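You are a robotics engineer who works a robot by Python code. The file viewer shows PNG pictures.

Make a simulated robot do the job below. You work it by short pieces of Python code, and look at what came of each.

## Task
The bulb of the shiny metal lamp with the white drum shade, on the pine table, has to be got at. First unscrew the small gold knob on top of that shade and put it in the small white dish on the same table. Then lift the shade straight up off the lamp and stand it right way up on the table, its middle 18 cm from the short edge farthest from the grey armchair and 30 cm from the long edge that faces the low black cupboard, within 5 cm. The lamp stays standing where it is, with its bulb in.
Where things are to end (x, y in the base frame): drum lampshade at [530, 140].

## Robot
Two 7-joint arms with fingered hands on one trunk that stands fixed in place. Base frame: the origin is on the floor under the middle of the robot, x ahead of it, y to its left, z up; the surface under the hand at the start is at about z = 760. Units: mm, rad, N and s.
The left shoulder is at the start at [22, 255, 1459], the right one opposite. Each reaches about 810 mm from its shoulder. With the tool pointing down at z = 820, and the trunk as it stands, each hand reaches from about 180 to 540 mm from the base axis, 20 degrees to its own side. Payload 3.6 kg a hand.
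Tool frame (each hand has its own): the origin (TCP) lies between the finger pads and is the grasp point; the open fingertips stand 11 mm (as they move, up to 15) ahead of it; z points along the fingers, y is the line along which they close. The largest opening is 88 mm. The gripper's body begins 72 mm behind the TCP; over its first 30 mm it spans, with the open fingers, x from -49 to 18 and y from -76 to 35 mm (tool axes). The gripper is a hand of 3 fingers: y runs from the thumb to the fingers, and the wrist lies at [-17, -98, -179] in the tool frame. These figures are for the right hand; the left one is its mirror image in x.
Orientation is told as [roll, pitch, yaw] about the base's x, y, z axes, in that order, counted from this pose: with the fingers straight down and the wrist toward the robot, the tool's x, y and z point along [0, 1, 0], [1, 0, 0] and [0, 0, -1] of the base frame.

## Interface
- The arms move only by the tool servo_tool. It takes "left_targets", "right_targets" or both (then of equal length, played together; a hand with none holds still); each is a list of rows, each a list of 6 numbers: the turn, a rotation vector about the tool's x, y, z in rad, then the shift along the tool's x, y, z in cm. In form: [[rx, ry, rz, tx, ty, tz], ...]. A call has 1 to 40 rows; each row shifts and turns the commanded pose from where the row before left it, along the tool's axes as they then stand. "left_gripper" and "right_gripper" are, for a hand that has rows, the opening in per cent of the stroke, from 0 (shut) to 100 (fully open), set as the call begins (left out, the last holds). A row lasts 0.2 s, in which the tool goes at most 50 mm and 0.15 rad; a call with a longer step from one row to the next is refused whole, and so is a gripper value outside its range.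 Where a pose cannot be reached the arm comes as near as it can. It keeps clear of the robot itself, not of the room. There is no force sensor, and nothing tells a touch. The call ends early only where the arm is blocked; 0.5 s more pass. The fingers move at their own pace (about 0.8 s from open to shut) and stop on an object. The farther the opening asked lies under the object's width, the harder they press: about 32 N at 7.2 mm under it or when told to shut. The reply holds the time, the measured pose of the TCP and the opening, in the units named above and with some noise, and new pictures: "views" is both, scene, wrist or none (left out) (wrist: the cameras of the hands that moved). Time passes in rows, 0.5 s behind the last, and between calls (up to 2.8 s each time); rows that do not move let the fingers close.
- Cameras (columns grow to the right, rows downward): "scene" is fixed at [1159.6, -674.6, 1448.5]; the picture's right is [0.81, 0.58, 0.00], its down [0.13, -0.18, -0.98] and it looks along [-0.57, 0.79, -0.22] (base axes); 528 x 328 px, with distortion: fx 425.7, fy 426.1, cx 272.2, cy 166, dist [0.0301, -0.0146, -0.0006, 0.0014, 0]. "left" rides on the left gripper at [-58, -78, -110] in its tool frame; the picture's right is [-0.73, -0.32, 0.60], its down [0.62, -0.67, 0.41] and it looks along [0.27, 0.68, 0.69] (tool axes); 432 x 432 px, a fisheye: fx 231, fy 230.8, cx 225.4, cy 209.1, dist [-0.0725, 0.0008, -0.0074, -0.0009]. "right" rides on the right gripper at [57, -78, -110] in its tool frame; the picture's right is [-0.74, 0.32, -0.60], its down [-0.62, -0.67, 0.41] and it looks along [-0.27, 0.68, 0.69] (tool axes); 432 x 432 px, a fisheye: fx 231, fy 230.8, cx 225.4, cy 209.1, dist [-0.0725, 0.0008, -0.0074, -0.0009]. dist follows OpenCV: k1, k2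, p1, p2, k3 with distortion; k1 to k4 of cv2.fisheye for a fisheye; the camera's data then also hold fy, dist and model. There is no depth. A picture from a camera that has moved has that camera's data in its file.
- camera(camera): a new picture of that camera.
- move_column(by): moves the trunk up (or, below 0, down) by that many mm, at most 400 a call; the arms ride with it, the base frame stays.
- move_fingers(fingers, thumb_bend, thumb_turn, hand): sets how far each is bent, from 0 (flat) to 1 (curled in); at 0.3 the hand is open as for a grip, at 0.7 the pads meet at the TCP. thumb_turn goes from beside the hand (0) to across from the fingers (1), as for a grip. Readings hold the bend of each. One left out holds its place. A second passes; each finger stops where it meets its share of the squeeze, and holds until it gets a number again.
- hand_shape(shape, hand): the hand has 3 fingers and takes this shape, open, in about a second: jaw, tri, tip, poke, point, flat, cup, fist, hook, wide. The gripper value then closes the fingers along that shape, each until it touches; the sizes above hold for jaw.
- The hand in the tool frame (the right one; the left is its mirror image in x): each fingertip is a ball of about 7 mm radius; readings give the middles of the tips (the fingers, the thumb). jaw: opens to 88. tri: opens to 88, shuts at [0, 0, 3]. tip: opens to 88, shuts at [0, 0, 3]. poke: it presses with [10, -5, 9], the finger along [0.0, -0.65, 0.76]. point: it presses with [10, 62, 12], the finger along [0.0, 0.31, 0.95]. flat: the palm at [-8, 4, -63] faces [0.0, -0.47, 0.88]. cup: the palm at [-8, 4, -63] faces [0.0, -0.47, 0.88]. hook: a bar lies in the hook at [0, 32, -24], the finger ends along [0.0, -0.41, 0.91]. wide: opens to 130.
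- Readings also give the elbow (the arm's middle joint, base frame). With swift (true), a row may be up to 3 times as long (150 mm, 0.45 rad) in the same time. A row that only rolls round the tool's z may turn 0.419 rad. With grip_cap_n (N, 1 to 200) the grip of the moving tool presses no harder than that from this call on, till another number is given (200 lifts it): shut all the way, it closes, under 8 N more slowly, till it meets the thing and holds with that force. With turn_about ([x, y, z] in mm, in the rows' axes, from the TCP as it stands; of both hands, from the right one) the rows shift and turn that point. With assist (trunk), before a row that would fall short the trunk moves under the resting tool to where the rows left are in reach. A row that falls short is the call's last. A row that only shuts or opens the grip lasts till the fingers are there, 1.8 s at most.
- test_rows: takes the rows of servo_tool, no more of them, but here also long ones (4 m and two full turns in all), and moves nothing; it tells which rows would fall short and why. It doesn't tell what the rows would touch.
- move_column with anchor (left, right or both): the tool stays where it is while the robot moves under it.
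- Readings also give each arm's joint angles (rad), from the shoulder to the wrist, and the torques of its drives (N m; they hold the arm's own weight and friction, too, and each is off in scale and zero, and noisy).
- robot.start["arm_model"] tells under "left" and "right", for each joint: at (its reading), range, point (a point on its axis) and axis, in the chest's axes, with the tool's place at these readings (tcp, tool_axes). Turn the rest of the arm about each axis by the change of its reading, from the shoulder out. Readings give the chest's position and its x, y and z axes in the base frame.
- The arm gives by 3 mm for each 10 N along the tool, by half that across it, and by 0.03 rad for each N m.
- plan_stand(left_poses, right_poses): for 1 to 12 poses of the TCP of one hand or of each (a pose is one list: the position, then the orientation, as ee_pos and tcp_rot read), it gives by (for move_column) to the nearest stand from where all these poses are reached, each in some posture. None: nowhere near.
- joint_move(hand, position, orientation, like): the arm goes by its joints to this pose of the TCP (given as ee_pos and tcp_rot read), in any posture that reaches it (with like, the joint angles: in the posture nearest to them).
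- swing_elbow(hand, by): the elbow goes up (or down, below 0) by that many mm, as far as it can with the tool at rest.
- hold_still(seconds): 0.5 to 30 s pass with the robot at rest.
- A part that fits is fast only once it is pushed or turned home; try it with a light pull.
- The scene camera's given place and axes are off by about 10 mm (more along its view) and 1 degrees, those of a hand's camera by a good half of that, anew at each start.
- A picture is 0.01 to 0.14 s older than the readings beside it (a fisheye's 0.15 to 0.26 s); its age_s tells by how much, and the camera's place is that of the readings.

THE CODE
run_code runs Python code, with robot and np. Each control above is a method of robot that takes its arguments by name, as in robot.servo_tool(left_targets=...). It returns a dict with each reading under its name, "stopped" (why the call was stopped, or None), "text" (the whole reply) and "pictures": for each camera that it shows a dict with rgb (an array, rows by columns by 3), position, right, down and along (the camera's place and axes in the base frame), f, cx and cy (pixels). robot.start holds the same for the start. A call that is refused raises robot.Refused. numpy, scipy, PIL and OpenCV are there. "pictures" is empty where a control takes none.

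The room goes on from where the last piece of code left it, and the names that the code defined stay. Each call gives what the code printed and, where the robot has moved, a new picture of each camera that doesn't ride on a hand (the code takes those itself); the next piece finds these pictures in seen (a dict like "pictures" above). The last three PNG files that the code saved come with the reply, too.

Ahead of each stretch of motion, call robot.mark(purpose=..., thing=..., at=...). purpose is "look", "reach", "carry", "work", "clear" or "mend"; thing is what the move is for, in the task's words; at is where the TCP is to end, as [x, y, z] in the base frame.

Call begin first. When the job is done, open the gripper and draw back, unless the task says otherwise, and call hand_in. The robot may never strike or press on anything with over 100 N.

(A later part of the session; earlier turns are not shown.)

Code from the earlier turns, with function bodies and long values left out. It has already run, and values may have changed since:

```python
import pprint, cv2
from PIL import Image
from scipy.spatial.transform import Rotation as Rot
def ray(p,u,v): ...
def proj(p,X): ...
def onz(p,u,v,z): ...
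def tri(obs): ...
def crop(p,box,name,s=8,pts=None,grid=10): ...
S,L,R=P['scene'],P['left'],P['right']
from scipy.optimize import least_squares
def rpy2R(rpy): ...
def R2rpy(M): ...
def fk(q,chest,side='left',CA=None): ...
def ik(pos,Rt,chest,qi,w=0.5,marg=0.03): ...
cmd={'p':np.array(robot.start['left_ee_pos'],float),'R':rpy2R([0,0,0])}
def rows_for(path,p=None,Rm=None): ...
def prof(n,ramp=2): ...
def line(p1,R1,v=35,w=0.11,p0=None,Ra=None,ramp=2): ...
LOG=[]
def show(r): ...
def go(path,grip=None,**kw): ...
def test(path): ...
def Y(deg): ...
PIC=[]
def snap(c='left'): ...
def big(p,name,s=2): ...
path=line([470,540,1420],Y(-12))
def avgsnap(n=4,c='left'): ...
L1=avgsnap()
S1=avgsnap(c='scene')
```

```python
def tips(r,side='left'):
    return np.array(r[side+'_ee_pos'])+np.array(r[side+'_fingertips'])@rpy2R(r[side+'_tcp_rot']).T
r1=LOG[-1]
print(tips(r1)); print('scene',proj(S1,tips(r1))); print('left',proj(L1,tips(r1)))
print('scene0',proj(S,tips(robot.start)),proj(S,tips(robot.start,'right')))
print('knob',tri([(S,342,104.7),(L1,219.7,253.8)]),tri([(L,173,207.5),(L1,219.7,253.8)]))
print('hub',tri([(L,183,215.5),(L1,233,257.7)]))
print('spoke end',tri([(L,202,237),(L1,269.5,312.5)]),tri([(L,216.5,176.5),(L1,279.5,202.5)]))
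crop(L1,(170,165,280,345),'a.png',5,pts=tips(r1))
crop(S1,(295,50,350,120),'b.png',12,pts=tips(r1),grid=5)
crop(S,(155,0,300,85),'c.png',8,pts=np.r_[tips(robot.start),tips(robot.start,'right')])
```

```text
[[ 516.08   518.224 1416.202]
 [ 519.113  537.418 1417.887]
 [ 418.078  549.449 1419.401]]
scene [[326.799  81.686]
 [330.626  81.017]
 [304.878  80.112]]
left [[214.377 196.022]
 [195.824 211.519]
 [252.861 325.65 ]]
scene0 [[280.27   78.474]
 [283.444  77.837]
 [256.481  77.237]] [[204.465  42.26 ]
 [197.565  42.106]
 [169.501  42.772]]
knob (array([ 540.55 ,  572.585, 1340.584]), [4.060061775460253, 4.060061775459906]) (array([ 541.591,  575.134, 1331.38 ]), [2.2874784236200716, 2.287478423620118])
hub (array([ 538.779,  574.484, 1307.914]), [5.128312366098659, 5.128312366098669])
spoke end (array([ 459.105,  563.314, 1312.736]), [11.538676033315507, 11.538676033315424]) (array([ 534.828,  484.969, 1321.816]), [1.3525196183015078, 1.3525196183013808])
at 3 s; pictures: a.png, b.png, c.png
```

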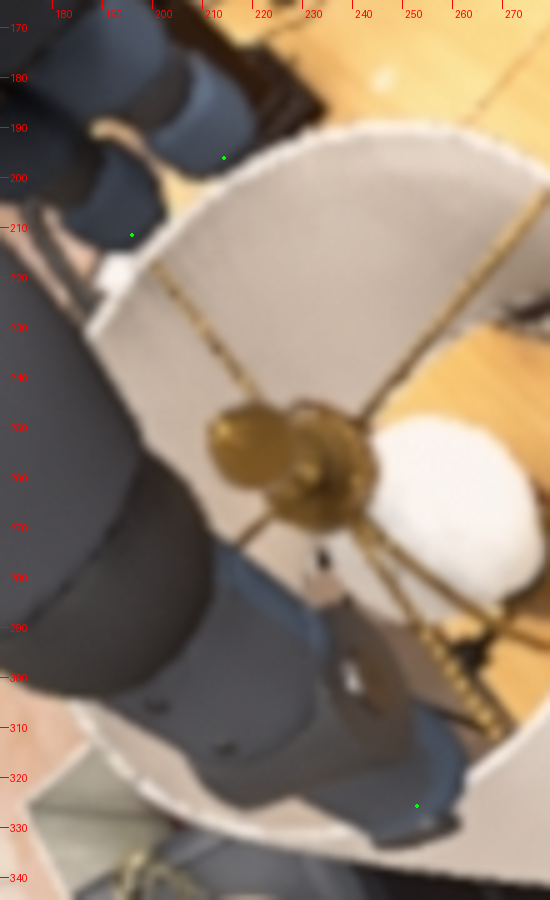

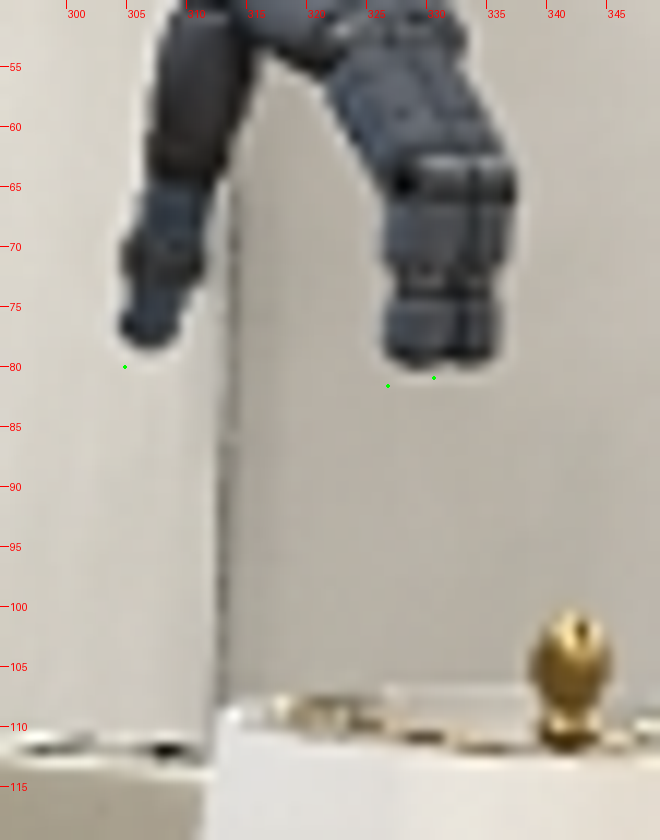

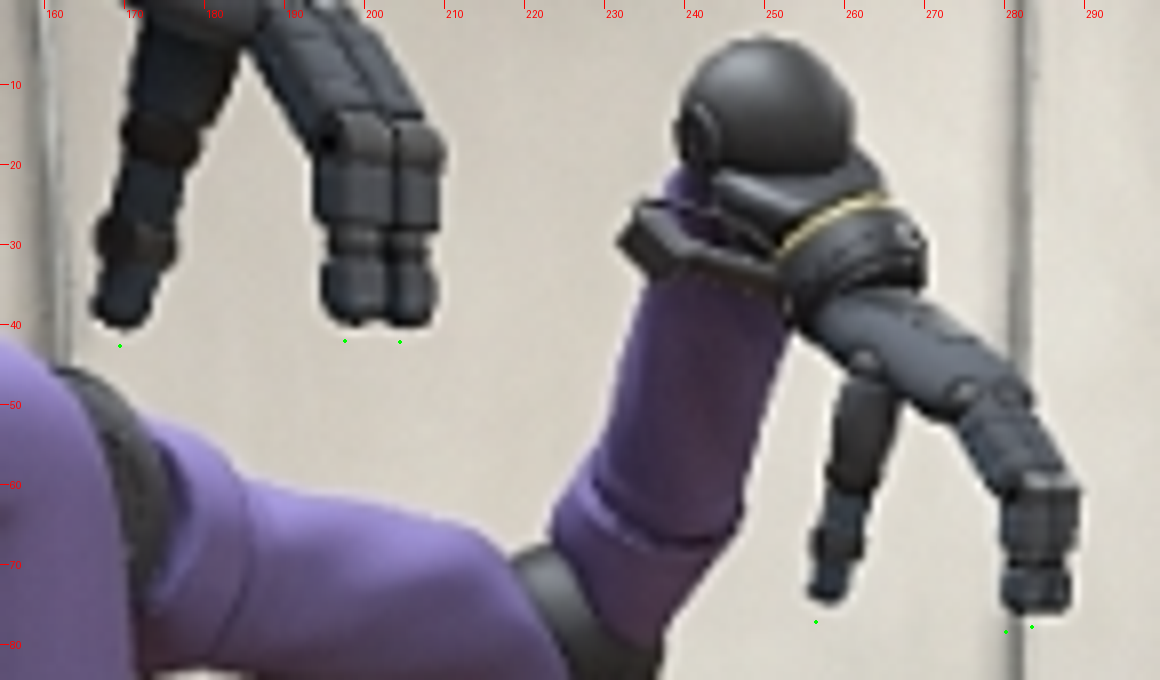

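```python
Kp=np.array([538,573,1329.])
for y0,y1 in((-25,105),(-30,110),(-35,115)):
    a=line([538,573,1385],Y(y0)); b=line(Kp,Y(y0),p0=a[-1][0],Ra=a[-1][1]); c=line(Kp,Y(y1),p0=b[-1][0],Ra=b[-1][1],w=0.25)
    print(y0,y1,len(a),len(b),len(c)); test(a+b+c)
```

```text
-25 105 4 2 12
every row is in reach
left fingertips at the last pose, as now bent (base frame): [[532.0, 624.0, 1328.0], [513.0, 619.0, 1328.0], [549.0, 523.0, 1330.0]]
-30 110 4 2 12
every row is in reach
left fingertips at the last pose, as now bent (base frame): [[528.0, 623.0, 1328.0], [509.0, 616.0, 1328.0], [553.0, 524.0, 1330.0]]
-35 115 6 2 13
every row is in reach
left fingertips at the last pose, as now bent (base frame): [[523.0, 622.0, 1328.0], [505.0, 614.0, 1328.0], [557.0, 526.0, 1330.0]]
at 3 s; pictures: scene
```

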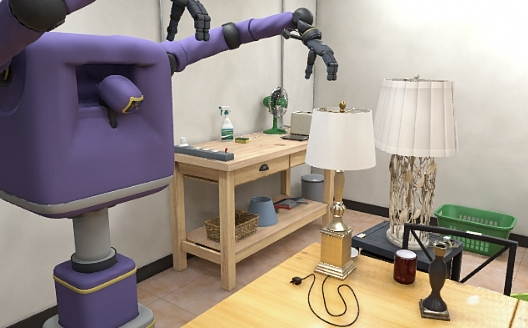

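```python
r2=go(line([539,574,1372],Y(-28),v=30))
L2=avgsnap(); S2=avgsnap(c='scene')
big(L2,'a.png')
crop(L2,(180,180,320,340),'b.png',6,pts=tips(r2))
crop(S2,(310,60,380,125),'c.png',12,grid=5)
```

```text
t 4.5 stopped None pos [536.1, 572.3, 1374.3] rot [-0.004, 0.003, -0.489] w 87.9 cmd [ 539.  574. 1372.] [ 0.     0.    -0.489]
  q [-1.011, 2.161, 0.764, 0.733, 2.527, -1.176, -0.958] tq [10.03, 5.98, 3.87, -2.51, 0.41, 0.55, 0.0] elbow [196.2, 504.1, 1539.9] chest [6.2, 3.5, 1458.4] tips [[-9.6, 52.0, 3.7], [9.8, 50.9, 2.0], [0.2, -50.4, 0.9]]
cam [ 440.5  560.6 1485.8] [0. 0. 0.]
cam [1159.6 -674.6 1448.5] [0. 0. 0.]
at 5 s; pictures: scene, a.png, b.png, c.png
```

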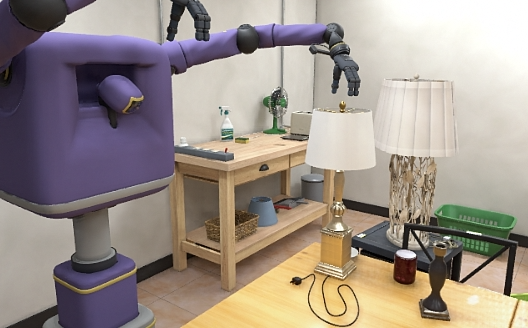

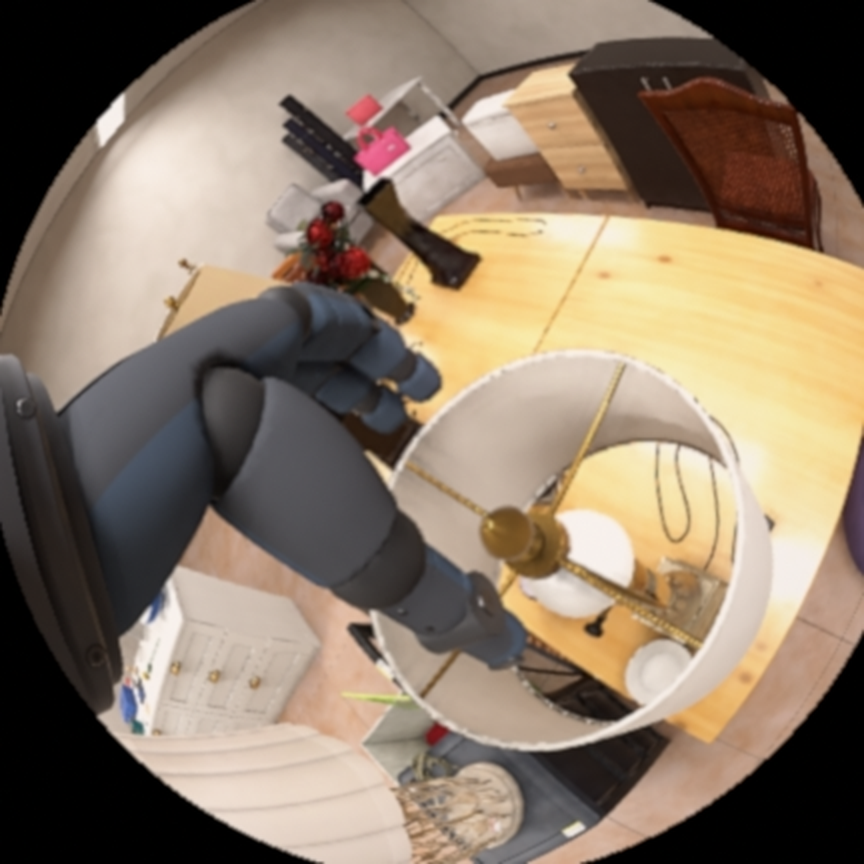

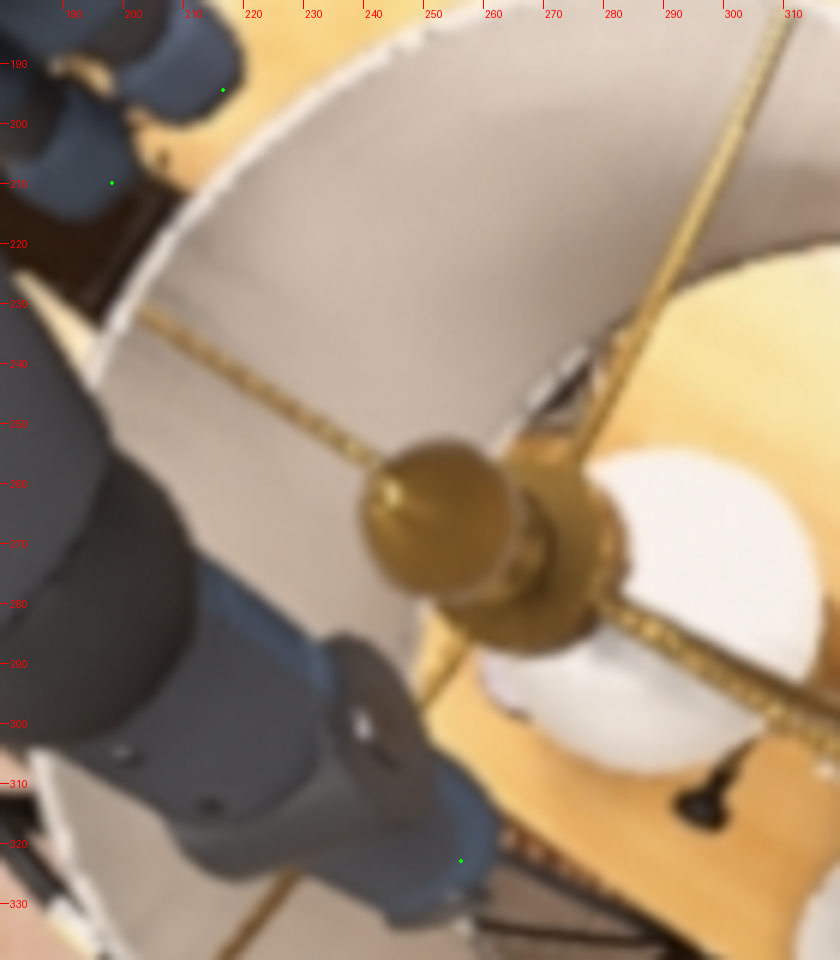

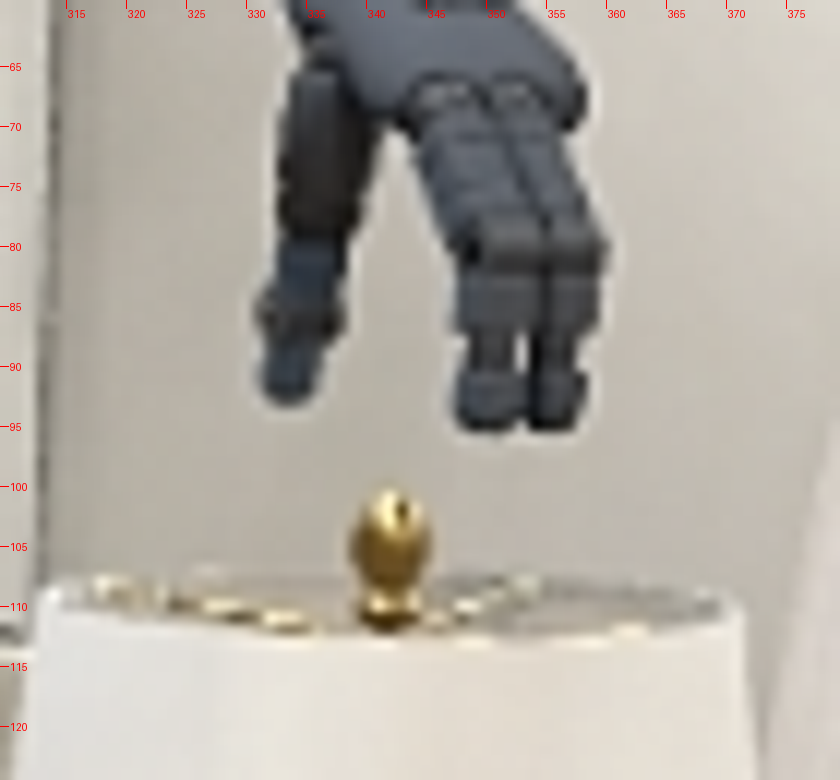

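```python
for p,r in((L,robot.start),(L1,r1),(L2,r2)):
    Rt=rpy2R(r['left_tcp_rot']); print(Rt.T@(p['position']-r['left_ee_pos']),Rt.T@p['along'],Rt.T@p['right'])
# automatic matches between hand pictures, through a common pinhole view
def warp(p,Rv,f=420,n=900):
    u,v=np.meshgrid(np.arange(n)-n/2,np.arange(n)-n/2); d=np.stack([u/f,v/f,np.ones_like(u)],-1).reshape(-1,3)@Rv.T
    uv=proj(p,p['position']+d*1000).reshape(n,n,2).astype(np.float32)
    return cv2.remap(p['rgb'],uv[...,0],uv[...,1],cv2.INTER_CUBIC),uv
handmask=np.zeros((432,432),np.uint8)
cv2.fillPoly(handmask,[np.array([[0,170],[30,190],[100,150],[150,135],[200,155],[228,190],[205,222],[190,228],[222,270],[255,285],[270,325],[250,342],[200,330],[160,305],[110,265],[65,325],[60,365],[0,365]])],1)
def match(pa,pb):
    out=[]
    for al in([0.6,-0.6,-0.5],[0.1,0,-1],[0.3,0.6,-0.8],[1,0,-0.5],[0,-0.8,-0.6]):
        al=np.array(al)/np.linalg.norm(al); rt=np.cross(al,[0.3,0.1,1]); rt/=np.linalg.norm(rt); Rv=np.stack([rt,np.cross(al,rt),al],1)
        sf=cv2.SIFT_create(contrastThreshold=0.02); F=[]
        for p in(pa,pb):
            im,uv=warp(p,Rv,350,600); ok=(np.hypot(uv[...,0]-225,uv[...,1]-209)<215)&(uv.min(-1)>3)&(uv.max(-1)<428)
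            ok&=cv2.remap(handmask,uv[...,0],uv[...,1],cv2.INTER_NEAREST)==0
            k,d=sf.detectAndCompute(cv2.cvtColor(im,cv2.COLOR_RGB2GRAY),ok.astype(np.uint8))
            F.append((np.array([cv2.getRectSubPix(uv[...,i].copy(),(1,1),q.pt)[0,0] for q in k for i in(0,1)]).reshape(-1,2),d))
        if F[0][1] is None or F[1][1] is None: continue
        for m,n in cv2.BFMatcher().knnMatch(F[0][1],F[1][1],k=2):
            if m.distance<0.65*n.distance:
                a,b=F[0][0][m.queryIdx],F[1][0][m.trainIdx]; X,e=tri([(pa,*a),(pb,*b)]); D=np.linalg.norm(X-pa['position'])
                if e[0]/D<0.012 and (X-pa['position'])@ray(pa,*a)[1]>0 and -150<X[2]<2000 and not any(np.hypot(*(a-o[0]))<2 for o in out): out.append((a,b,X))
    return out
M01=match(L,L1); M12=match(L1,L2); M02=match(L,L2); print(len(M01),len(M12),len(M02))
crop(L2,(290,280,400,390),'a.png',8)
crop(L2,(180,165,400,390),'b.png',4)
crop(L2,(230,240,295,300),'c.png',14,grid=5)
```

```text
[ -56.337  -79.042 -110.621] [0.269 0.674 0.688] [-0.735 -0.317  0.599]
[ -57.816  -78.505 -109.729] [0.269 0.676 0.686] [-0.736 -0.315  0.6  ]
[ -55.681  -79.234 -111.041] [0.268 0.676 0.687] [-0.736 -0.317  0.599]
103 102 55
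at 5 s; pictures: a.png, b.png, c.png
```

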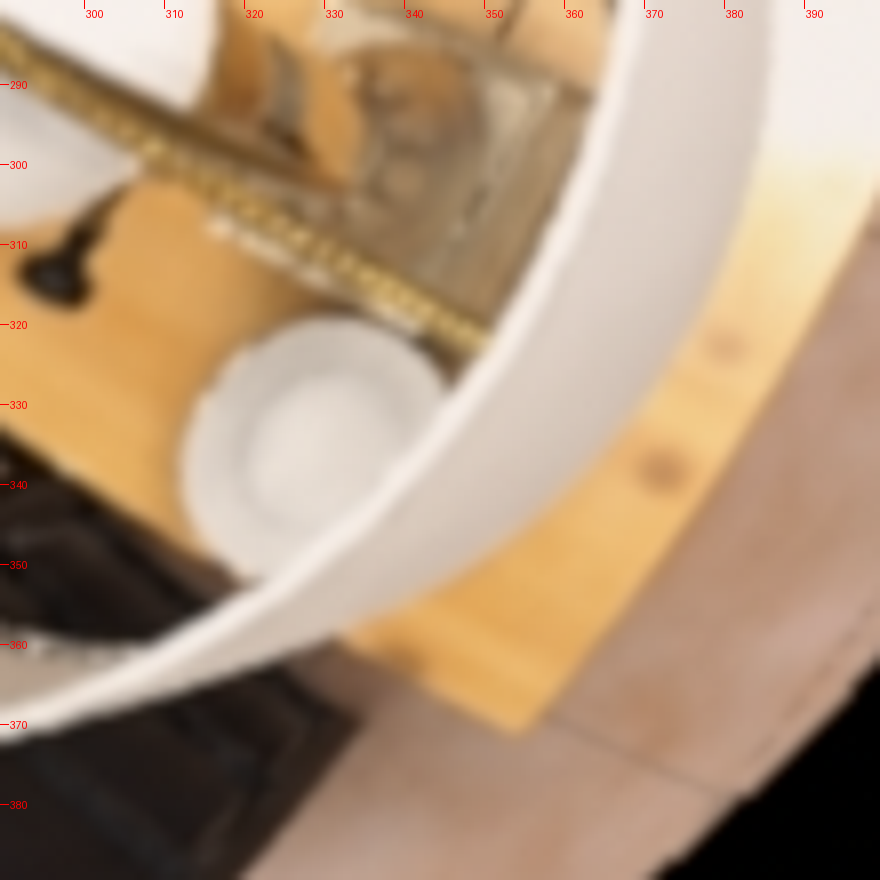

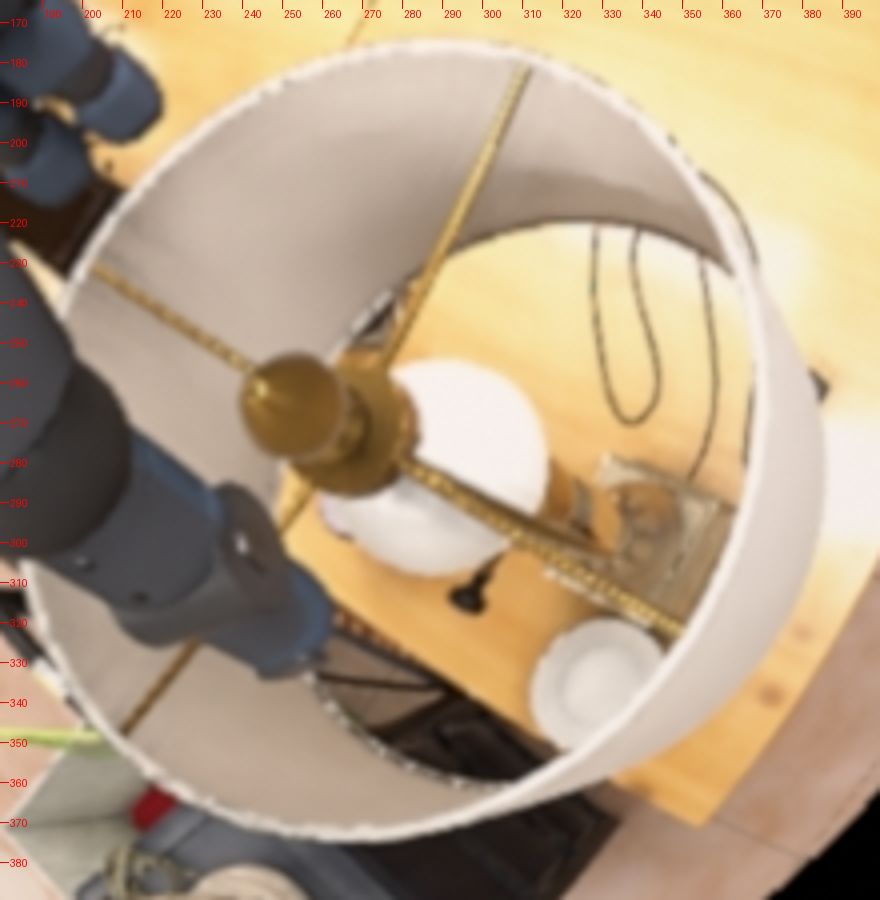

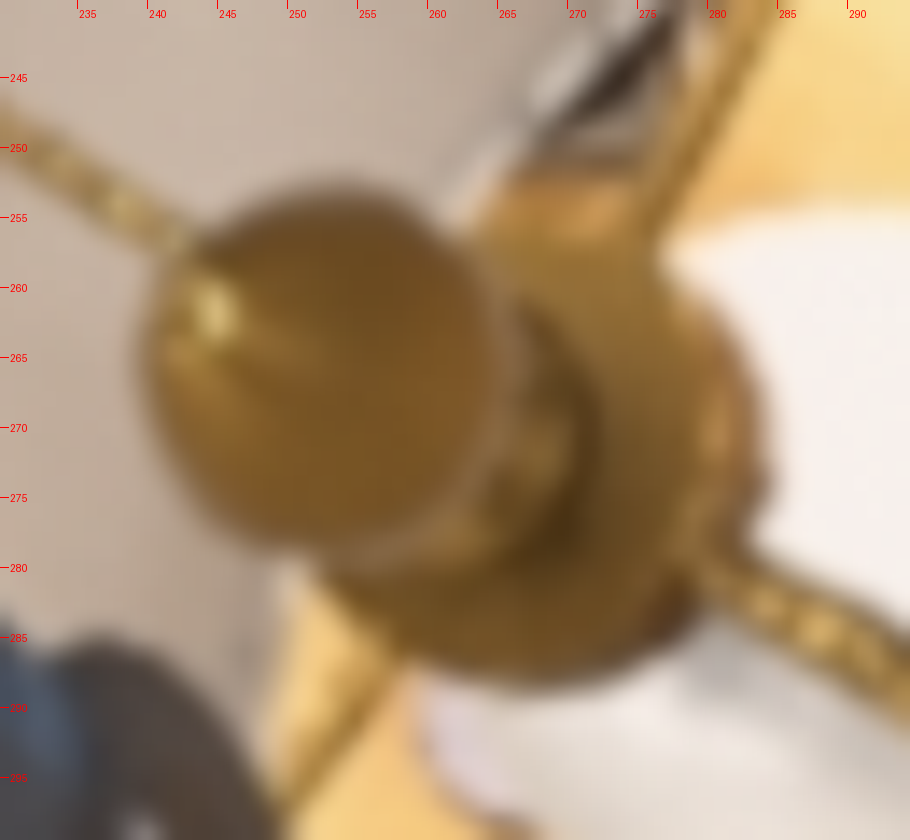

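```python
def adj(p,dt,dr):
    q=dict(p); C=np.stack([p['right'],p['down'],p['along']],1); C2=C@Rot.from_rotvec(dr).as_matrix()
    q['position']=p['position']+C@dt; q['right'],q['down'],q['along']=C2.T; return q
def rays(p,uv):
    return np.array([ray(p,*q)[1] for q in uv])
def camdirs(p,uv):
    return rays(p,uv)@np.stack([p['right'],p['down'],p['along']],1)
HP=[L,L1,L2]; HR=[robot.start,r1,r2]
MM=[(i,j,camdirs(HP[i],[m[0] for m in M]),camdirs(HP[j],[m[1] for m in M])) for i,j,M in((0,1,M01),(1,2,M12),(0,2,M02))]
def c4(x,y): return (180+x/4-.5,165+y/4-.5)
rimL2=[c4(*q) for q in[(150,173),(250,100),(350,57),(450,44),(550,64),(650,126),(720,215),(758,320),(762,420),(745,520),(705,620),(640,705),(550,778),(450,820),(350,836),(250,822),(150,772),(80,700),(35,610),(85,268)]]
def c6(x,y): return (175+x/6-.5,180+y/6-.5)
rimL1=[c6(*q) for q in[(100,285),(200,162),(300,97),(450,62),(550,80),(650,146),(720,252),(753,400),(735,560),(680,690),(600,785),(350,912),(250,902),(150,858)]]
rimL0=[(140+x/5-.5,130+y/5-.5) for x,y in[(405,340),(388,420),(350,500),(300,570),(390,230),(340,180)]]
stips=[(tips(robot.start),[(282.2,74.2),(285.8,74.0),(257.9,73.0)]),(tips(robot.start,'right'),[(205.3,37),(198.4,37),(170,37.2)]),(tips(r1),[(329,77.8),(333.3,77.6),(306.9,76.2)]),(tips(r2),[(350.2,93.2),(355.7,93.2),(333.4,91.1)])]
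def cams(x):
    return [adj(HP[i],x[:3]+x[12+6*i:15+6*i],x[3:6]+x[15+6*i:18+6*i]) for i in range(3)],adj(S,x[6:9],x[9:12])
def res(x):
    H,Sc=cams(x); o=[x[:3]/3.5,x[3:6]/0.006,x[6:9]/[7,7,14],x[9:12]/0.012]
    for i in range(3): o+= [x[12+6*i:15+6*i]/0.8,x[15+6*i:18+6*i]/0.002]
    ax,ay,zk,zh,zr,rr=x[30:36]; co=x[36:39]; ba=x[39:42]
    for i,j,a,b in MM:
        A=a@np.stack([H[i]['right'],H[i]['down'],H[i]['along']]); B=b@np.stack([H[j]['right'],H[j]['down'],H[j]['along']])
        t=H[j]['position']-H[i]['position']; n=np.cross(t,A); n/=np.linalg.norm(n,axis=1)[:,None]
        o.append((n*B).sum(1)*231/0.6)
    for X,uv in stips: o.append(((proj(Sc,X)-uv)/0.6).ravel())
    for p,uv,s in((Sc,(341.9,105.0),.3),(H[1],(219.9,253.9),.5),(H[2],(252.8,266.1),.5),(H[0],(173,207.5),2)): o.append((proj(p,[ax,ay,zk])[0]-uv)/s)
    for p,uv,s in((H[1],(233,257.7),.5),(H[2],(267.2,271.6),.7),(H[0],(183,215.5),2)): o.append((proj(p,[ax,ay,zh])[0]-uv)/s)
    for p,uvs in((H[0],rimL0),(H[1],rimL1),(H[2],rimL2)):
        o.append(np.array([np.hypot(*(onz(p,*q,zr)[:2]-[ax,ay]))-rr for q in uvs])/0.8)
    th=np.linspace(0,2*np.pi,200); c=proj(Sc,np.stack([ax+(rr+1.5)*np.cos(th),ay+(rr+1.5)*np.sin(th),0*th+zr],1))
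    o.append(np.array([c[:,0].min()-312.6,c[:,0].max()-371.4,c[:,1].max()-112.2])/0.5)
    for p,uv,s in((Sc,(314.5,241.3),1),(H[0],(276,338),.7),(H[2],(354.5,371.7),.7),(H[1],(319.3,364.3),1)): o.append((proj(p,co)[0]-uv)/s)
    for p,uv,s in((Sc,(313.3,270.5),1),(H[0],(313.8,275.8),1)): o.append((proj(p,ba)[0]-uv)/s)
    o.append([(co[2]-760)/5,(ba[2]-co[2]-2)/2])
    return np.concatenate(o)
x0=np.r_[np.zeros(30),538,573,1329,1308,1312,92,355,750,760,485,520,760]
sol=least_squares(res,x0,loss='soft_l1',x_scale=np.r_[[1,1,1,.002,.002,.002]*5,np.ones(12)])
x=sol.x; sd=np.sqrt(np.diag(np.linalg.inv(sol.jac.T@sol.jac)))
np.set_printoptions(precision=4,suppress=True,linewidth=150)
print(x[:12],sd[:12]); print(x[12:30].reshape(3,6)); print(x[30:],sd[30:]); print(np.sqrt(np.mean(sol.fun**2)),sol.fun[-110:].round(1))
H,Sc=cams(x)
print('dish',onz(H[0],271.3,294,778),onz(H[2],330.5,336.5,778),tri([(H[0],271.3,294),(H[2],330.5,336.5)]))
```

```text
[ 2.4247  0.579  -0.3432 -0.0021  0.0035 -0.0048  0.4734 -1.233  12.2132 -0.0082 -0.0031 -0.007 ] [1.759  2.8173 2.3713 0.0041 0.0041 0.0047 4.5772 4.173  4.4475 0.0032 0.0034 0.0039]
[[-0.1064 -0.1753 -0.0041  0.0013 -0.0005 -0.0002]
 [-0.3999  1.4358 -1.2698 -0.0007  0.0002  0.0004]
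 [ 0.8045 -0.6358  1.1855 -0.0007  0.0007 -0.0007]]
[ 536.2841  571.9023 1332.4046 1307.1877 1317.1773   90.2906  353.7811  744.6178  763.4806  482.6096  517.8365  765.7896] [1.7911 3.0687 1.3115 1.7343 1.436  0.664  3.706  4.9337 3.8078 4.1123 4.9966 3.9023]
1.270934823781103 [ 0.7 -0.  -0.3  1.5 -0.1 -1.8 -0.1  0.7  0.1  0.9 -0.8  0.3 -0.8  3.1  6.5 -0.1  0.4 -0.7 -0.3  0.4  0.1  0.2 -0.1  0.  -0.4  0.1  0.2  0.3  0.3
 -0.4 -0.4  0.2  0.2 -0.5  0.7 -1.3 -0.4  0.2 -0.4  0.2 -0.5  0.3 -0.1  0.1  0.4 -0.1 -0.7 -0.7  3.2 -0.   1.2  0.1 -1.6 -0.5  0.5  0.3  0.5 -1.
  0.5 -2.   0.2  0.  -0.  -0.1 -0.4 -0.6 -0.4  0.1  0.5 -0.7  0.  -0.7 -0.5  1.8 -0.7 -0.2  0.3  0.1 -0.2 -0.   0.2 -0.4 -0.3  0.5  0.3  0.5 -0.
  0.3  0.2  0.3  0.6  1.2 -0.7  0.3 -0.   0.9 -0.   0.1  0.4  0.1 -0.  -0.4 -1.1  0.6  0.4  0.2  0.4  0.3  0.7  0.2]
dish [514.235  683.5456 778.    ] [507.744  681.6862 778.    ] (array([506.444 , 677.1404, 798.5455]), [1.1903288844210282, 1.1903288844208217])
at 5 s; pictures: none, as the robot has not moved
```

```python
res_old=res
def res(x):
    H,Sc=cams(x); o=[res_old(x)]
    for i in range(3):
        o.append(((proj(H[i],tips(HR[i]))-[(211.3,191.5),(193.6,207.4),(250,321)])/2.5).ravel())
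    return np.concatenate(o)
sol=least_squares(res,x,loss='soft_l1',x_scale=np.r_[[1,1,1,.002,.002,.002]*5,np.ones(12)])
x=sol.x; sd=np.sqrt(np.diag(np.linalg.inv(sol.jac.T@sol.jac)))
print(x[:12]); print(x[30:],sd[30:]); H,Sc=cams(x); XB=x.copy()
def cal(p): return adj(p,XB[:3],XB[3:6])
def cals(p): return adj(p,XB[6:9],XB[9:12])
off=np.array([2.5,1.2,-1.0])
Kc=np.r_[x[30:32],1334]
r3=go(line(Kc+off,Y(-28),v=14),grip=50)
L3=avgsnap(); S3=avgsnap(c='scene')
crop(cal(L3),(170,180,320,330),'a.png',6,pts=np.r_[tips(r3),[x[30:33]]])
crop(cals(S3),(310,70,380,125),'b.png',12,grid=5,pts=np.r_[tips(r3),[x[30:33]]])
```

```text
[ 2.1676  1.5768 -0.3527 -0.0027  0.0033 -0.0046  0.5709 -1.0503 11.7251 -0.0082 -0.0031 -0.0069]
[ 535.9737  573.0851 1332.0526 1306.7658 1316.7013   90.3841  353.0626  746.1563  762.6797  482.0105  519.1002  764.9452] [0.8909 0.7917 0.9732 1.42   1.0313 0.4721 2.9008 3.538  3.4131 3.6131 4.1206 3.5169]
t 5.8 stopped None pos [534.3, 572.5, 1335.2] rot [-0.003, 0.003, -0.487] w 41.7 cmd [ 538.5  574.3 1333. ] [ 0.      0.     -0.4887]
  q [-1.066, 2.119, 0.771, 0.799, 2.529, -1.089, -0.979] tq [10.4, 5.69, 3.97, -2.58, 0.47, 0.38, -0.02] elbow [187.2, 512.0, 1525.3] chest [6.2, 3.5, 1458.4] tips [[-10.3, 29.0, 3.1], [10.0, 28.9, 3.0], [0.0, -27.0, 1.9]]
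cam [ 438.3  559.1 1446.4] [0. 0. 0.]
cam [1159.6 -674.6 1448.5] [0. 0. 0.]
at 6 s; pictures: scene, a.png, b.png
```

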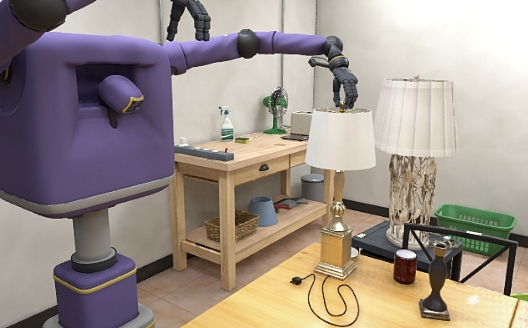

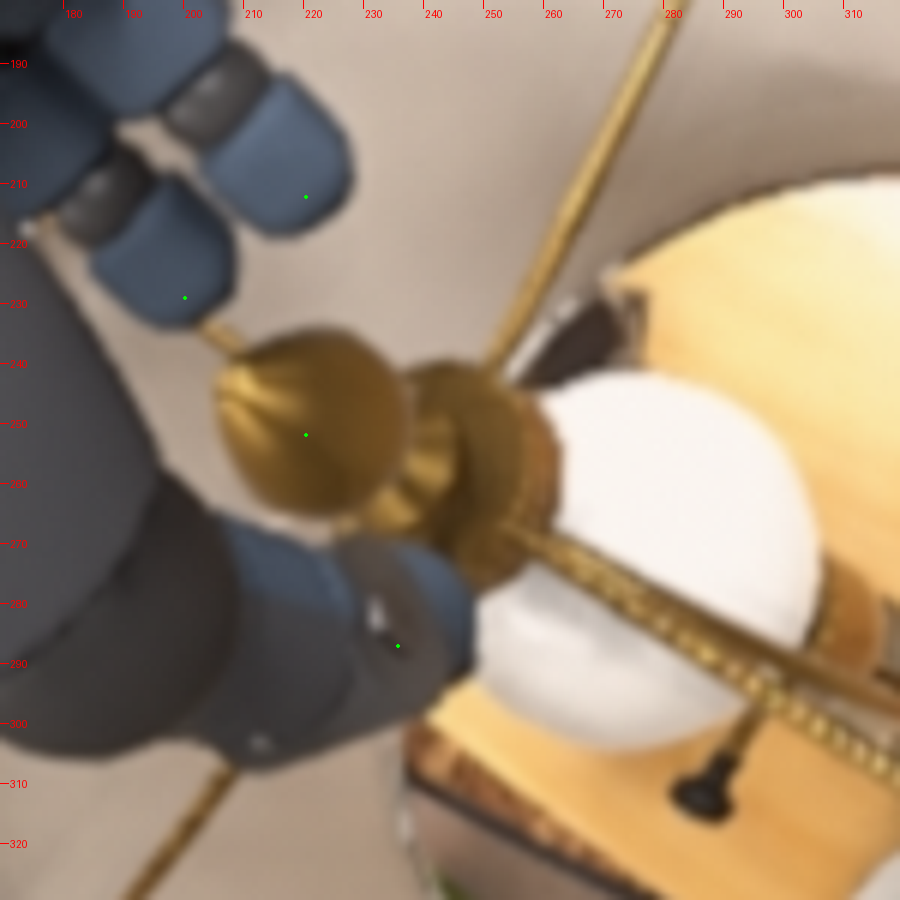

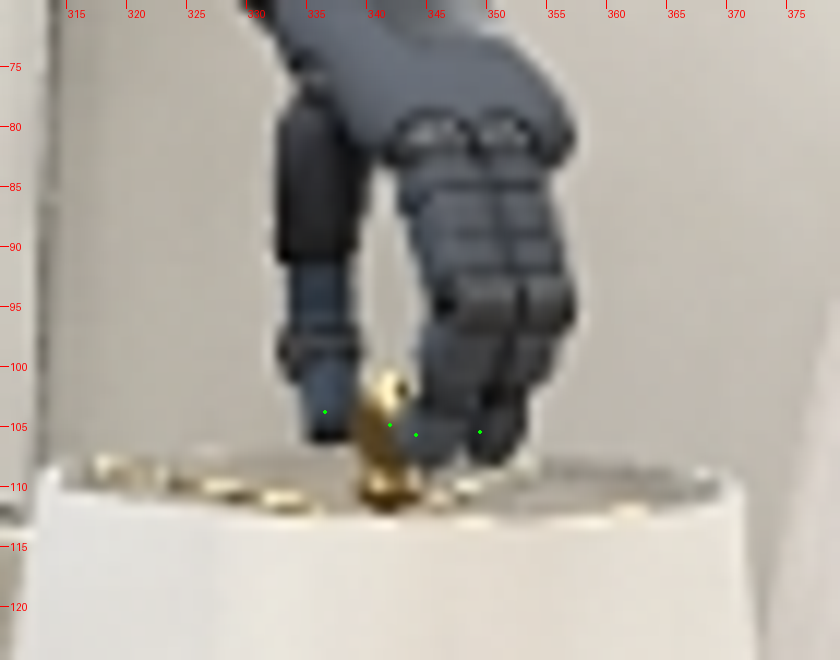

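```python
robot.mark(purpose='work',thing='unscrew the small gold knob',at=[536,573,1335])
def stay(n=1): return [(cmd['p'].copy(),cmd['R'].copy()) for i in range(n)]
r4=go(stay(1),grip=0)
L4=avgsnap(); S4=avgsnap(c='scene')
crop(cal(L4),(170,180,320,330),'a.png',6,pts=np.r_[tips(r4),[x[30:33]]])
crop(cals(S4),(310,70,380,125),'b.png',12,grid=5,pts=np.r_[tips(r4),[x[30:33]]])
```

```text
t 7.5 stopped None pos [534.6, 572.6, 1335.2] rot [-0.003, 0.003, -0.487] w 14.0 cmd [ 538.5  574.3 1333. ] [ 0.      0.     -0.4887]
  q [-1.066, 2.119, 0.771, 0.798, 2.529, -1.091, -0.979] tq [9.53, 5.91, 4.12, -2.12, 0.55, 0.43, -0.06] elbow [187.2, 512.0, 1525.3] chest [6.5, 3.5, 1458.4] tips [[-9.6, 11.9, 4.2], [9.6, 12.1, 4.0], [0.2, -16.9, 3.0]]
cam [ 438.6  559.2 1446.5] [0. 0. 0.]
cam [1159.6 -674.6 1448.5] [0. 0. 0.]
at 8 s; pictures: scene, a.png, b.png
```

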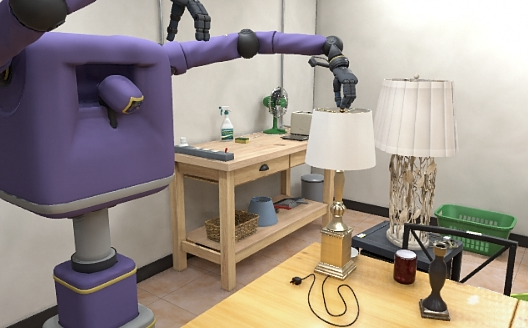

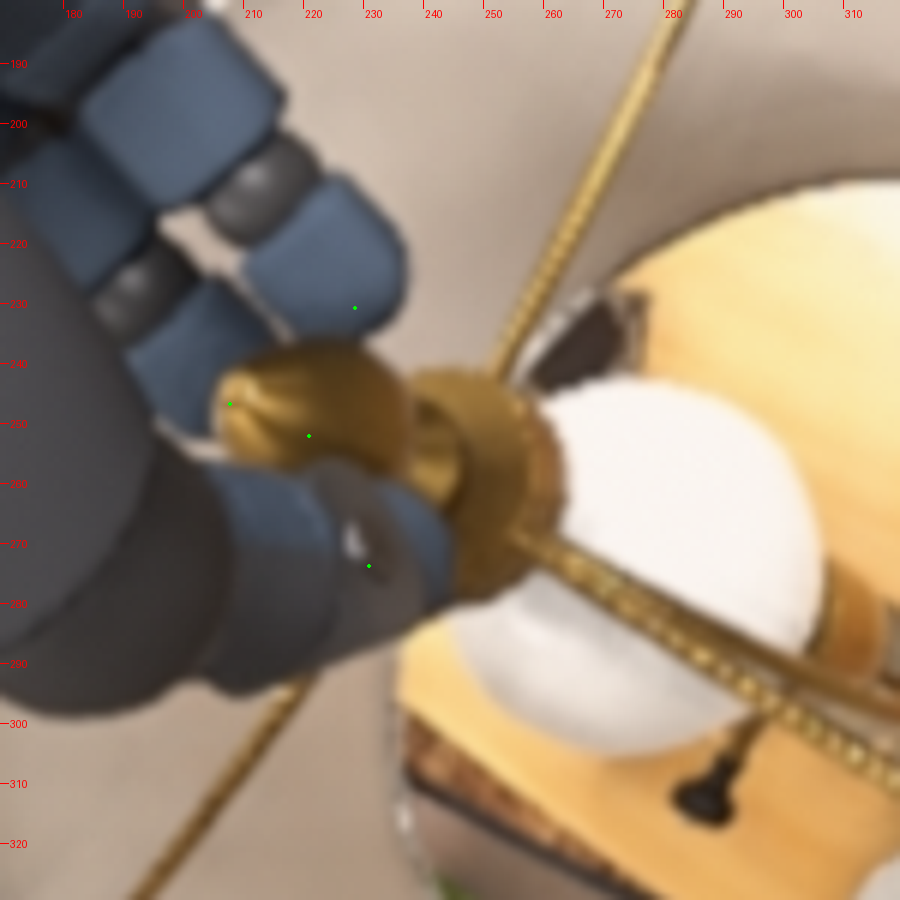

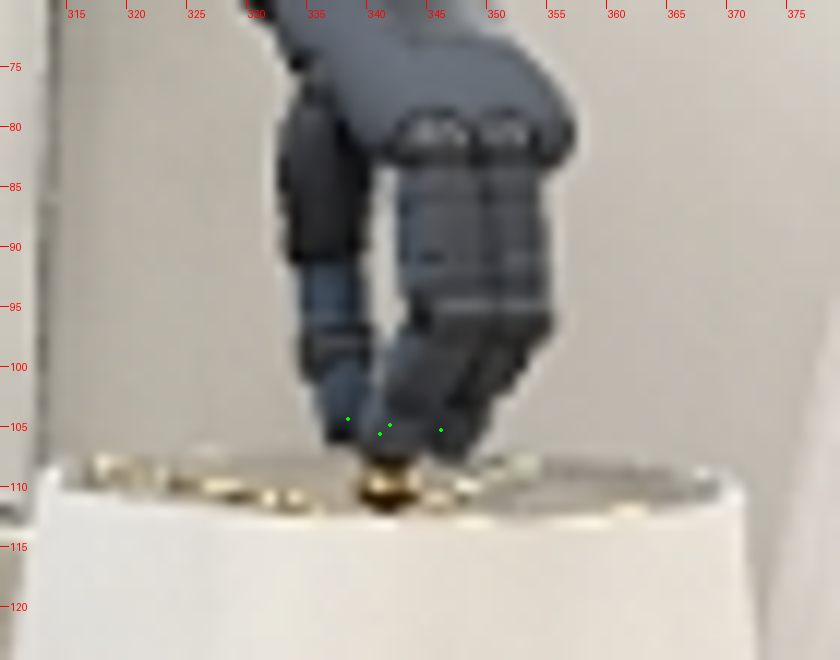

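```python
A=cmd['p']+cmd['R']@np.array([0.2,0.1,0]); kt=np.array([0,-0.7,0])
def turn(y0,y1,z0,z1,w=0.145,kt0=None):
    n=1
    while np.diff(np.r_[0,prof(n)]).max()*abs(np.radians(y1-y0))>w: n+=1
    out=[]
    for t in prof(n):
        Rm=Y(y0+(y1-y0)*t); out.append((np.r_[A[:2],z0+(z1-z0)*t]-Rm@kt,Rm))
    return out
r5=go(turn(-28,0,1333,1333.1))
L5=avgsnap(); S5=avgsnap(c='scene')
def spokes(p):
    p=cal(p); th=np.radians(np.arange(0,360,.5)); out=0
    for rr in(55,62,70,78):
        uv=proj(p,np.stack([536+rr*np.cos(th),573+rr*np.sin(th),0*th+1307+8*rr/90],1)).astype(np.float32)
        c=cv2.remap(p['rgb'],uv[None,:,0],uv[None,:,1],cv2.INTER_LINEAR)[0].astype(float); out=out+(c[:,0]-c[:,2])
    from scipy.signal import find_peaks
    pk,pr=find_peaks(out,prominence=60,width=(2,16)); return np.degrees(th[pk]).round(1)
print(spokes(L3),spokes(L4),spokes(L5))
big(L5,'a.png'); crop(S5,(280,60,400,300),'b.png',4)
```

```text
t 9.2 stopped None pos [536.2, 574.4, 1335.2] rot [0.002, -0.001, 0.0] w 9.7 cmd [ 539.4  574.4 1333.1] [0. 0. 0.]
  q [-0.773, 2.087, 0.452, 1.161, 2.199, -0.74, -0.222] tq [8.96, 9.59, 5.39, -2.61, 0.45, 0.74, -0.06] elbow [155.0, 518.3, 1558.5] chest [5.0, 1.9, 1457.1] tips [[-10.2, 10.8, 2.8], [10.7, 10.9, 3.1], [-0.9, -16.2, 1.5]]
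cam [ 458.7  517.5 1445.1] [0. 0. 0.]
cam [1159.6 -674.6 1448.5] [0. 0. 0.]
[  4.5  89.5 178.5 270.  343. ] [ 90.  178.5 269.5 349. ] [ 19.5 178.5 192.5 273.5]
at 9 s; pictures: scene, a.png, b.png
```

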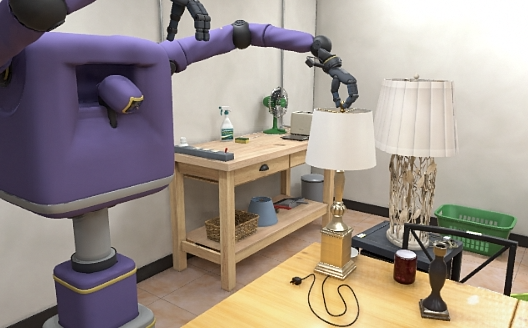

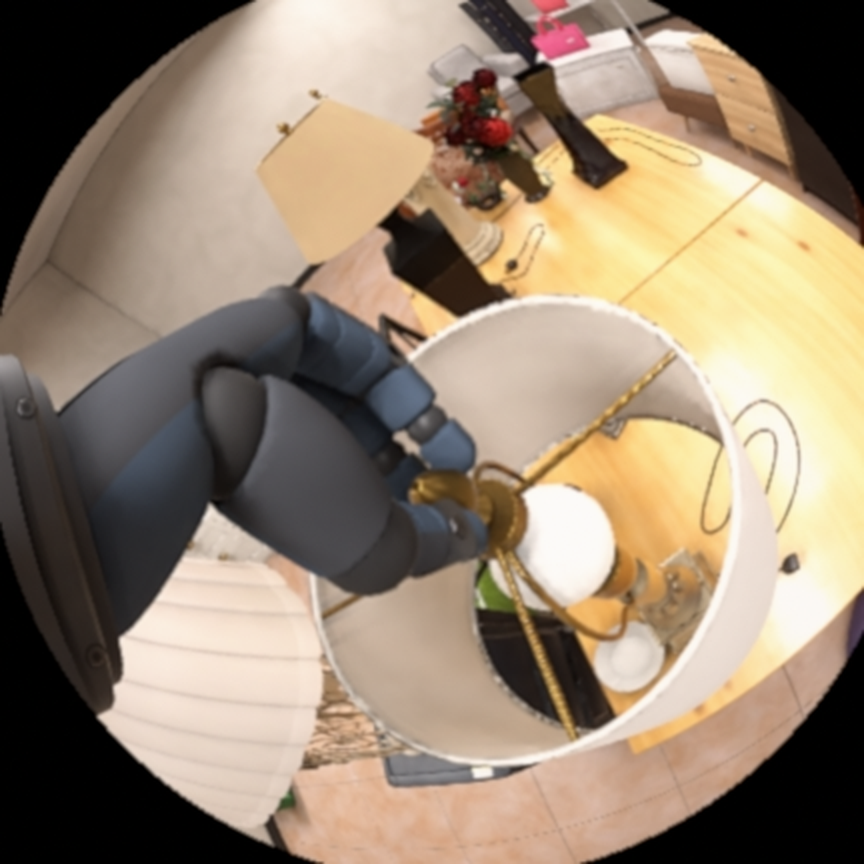

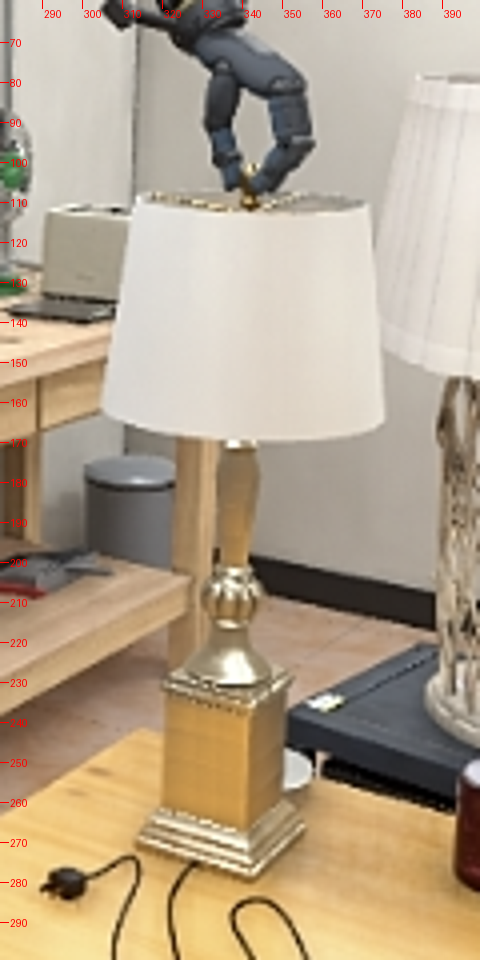

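```python
def topview(p,c,z,half=110,s=3):
    g=np.arange(-half*s,half*s)/s; X,Yy=np.meshgrid(g,g)
    # picture: up = +x, left = +y
    pts=np.stack([c[0]-Yy,c[1]-X,0*X+z],-1).reshape(-1,3)
    uv=proj(p,pts).reshape(len(g),len(g),2).astype(np.float32)
    im=cv2.remap(p['rgb'],uv[...,0],uv[...,1],cv2.INTER_CUBIC).copy()
    n=half*s; cv2.line(im,(n,0),(n,2*n),(0,255,0),1); cv2.line(im,(0,n),(2*n,n),(0,255,0),1)
    return im
Image.fromarray(np.hstack([topview(cal(p),(536,573),1311) for p in(L3,L5)])).save('a.png')
crop(cal(L5),(170,180,320,330),'b.png',6,pts=np.r_[tips(r5),[x[30:33]]])
d=np.abs(S5['rgb'].astype(int)-S3['rgb']).sum(-1).clip(0,255).astype(np.uint8)
Image.fromarray(d[60:300,280:400]).resize((480,960)).save('c.png')
```

```text
at 9 s; pictures: a.png, b.png, c.png
```

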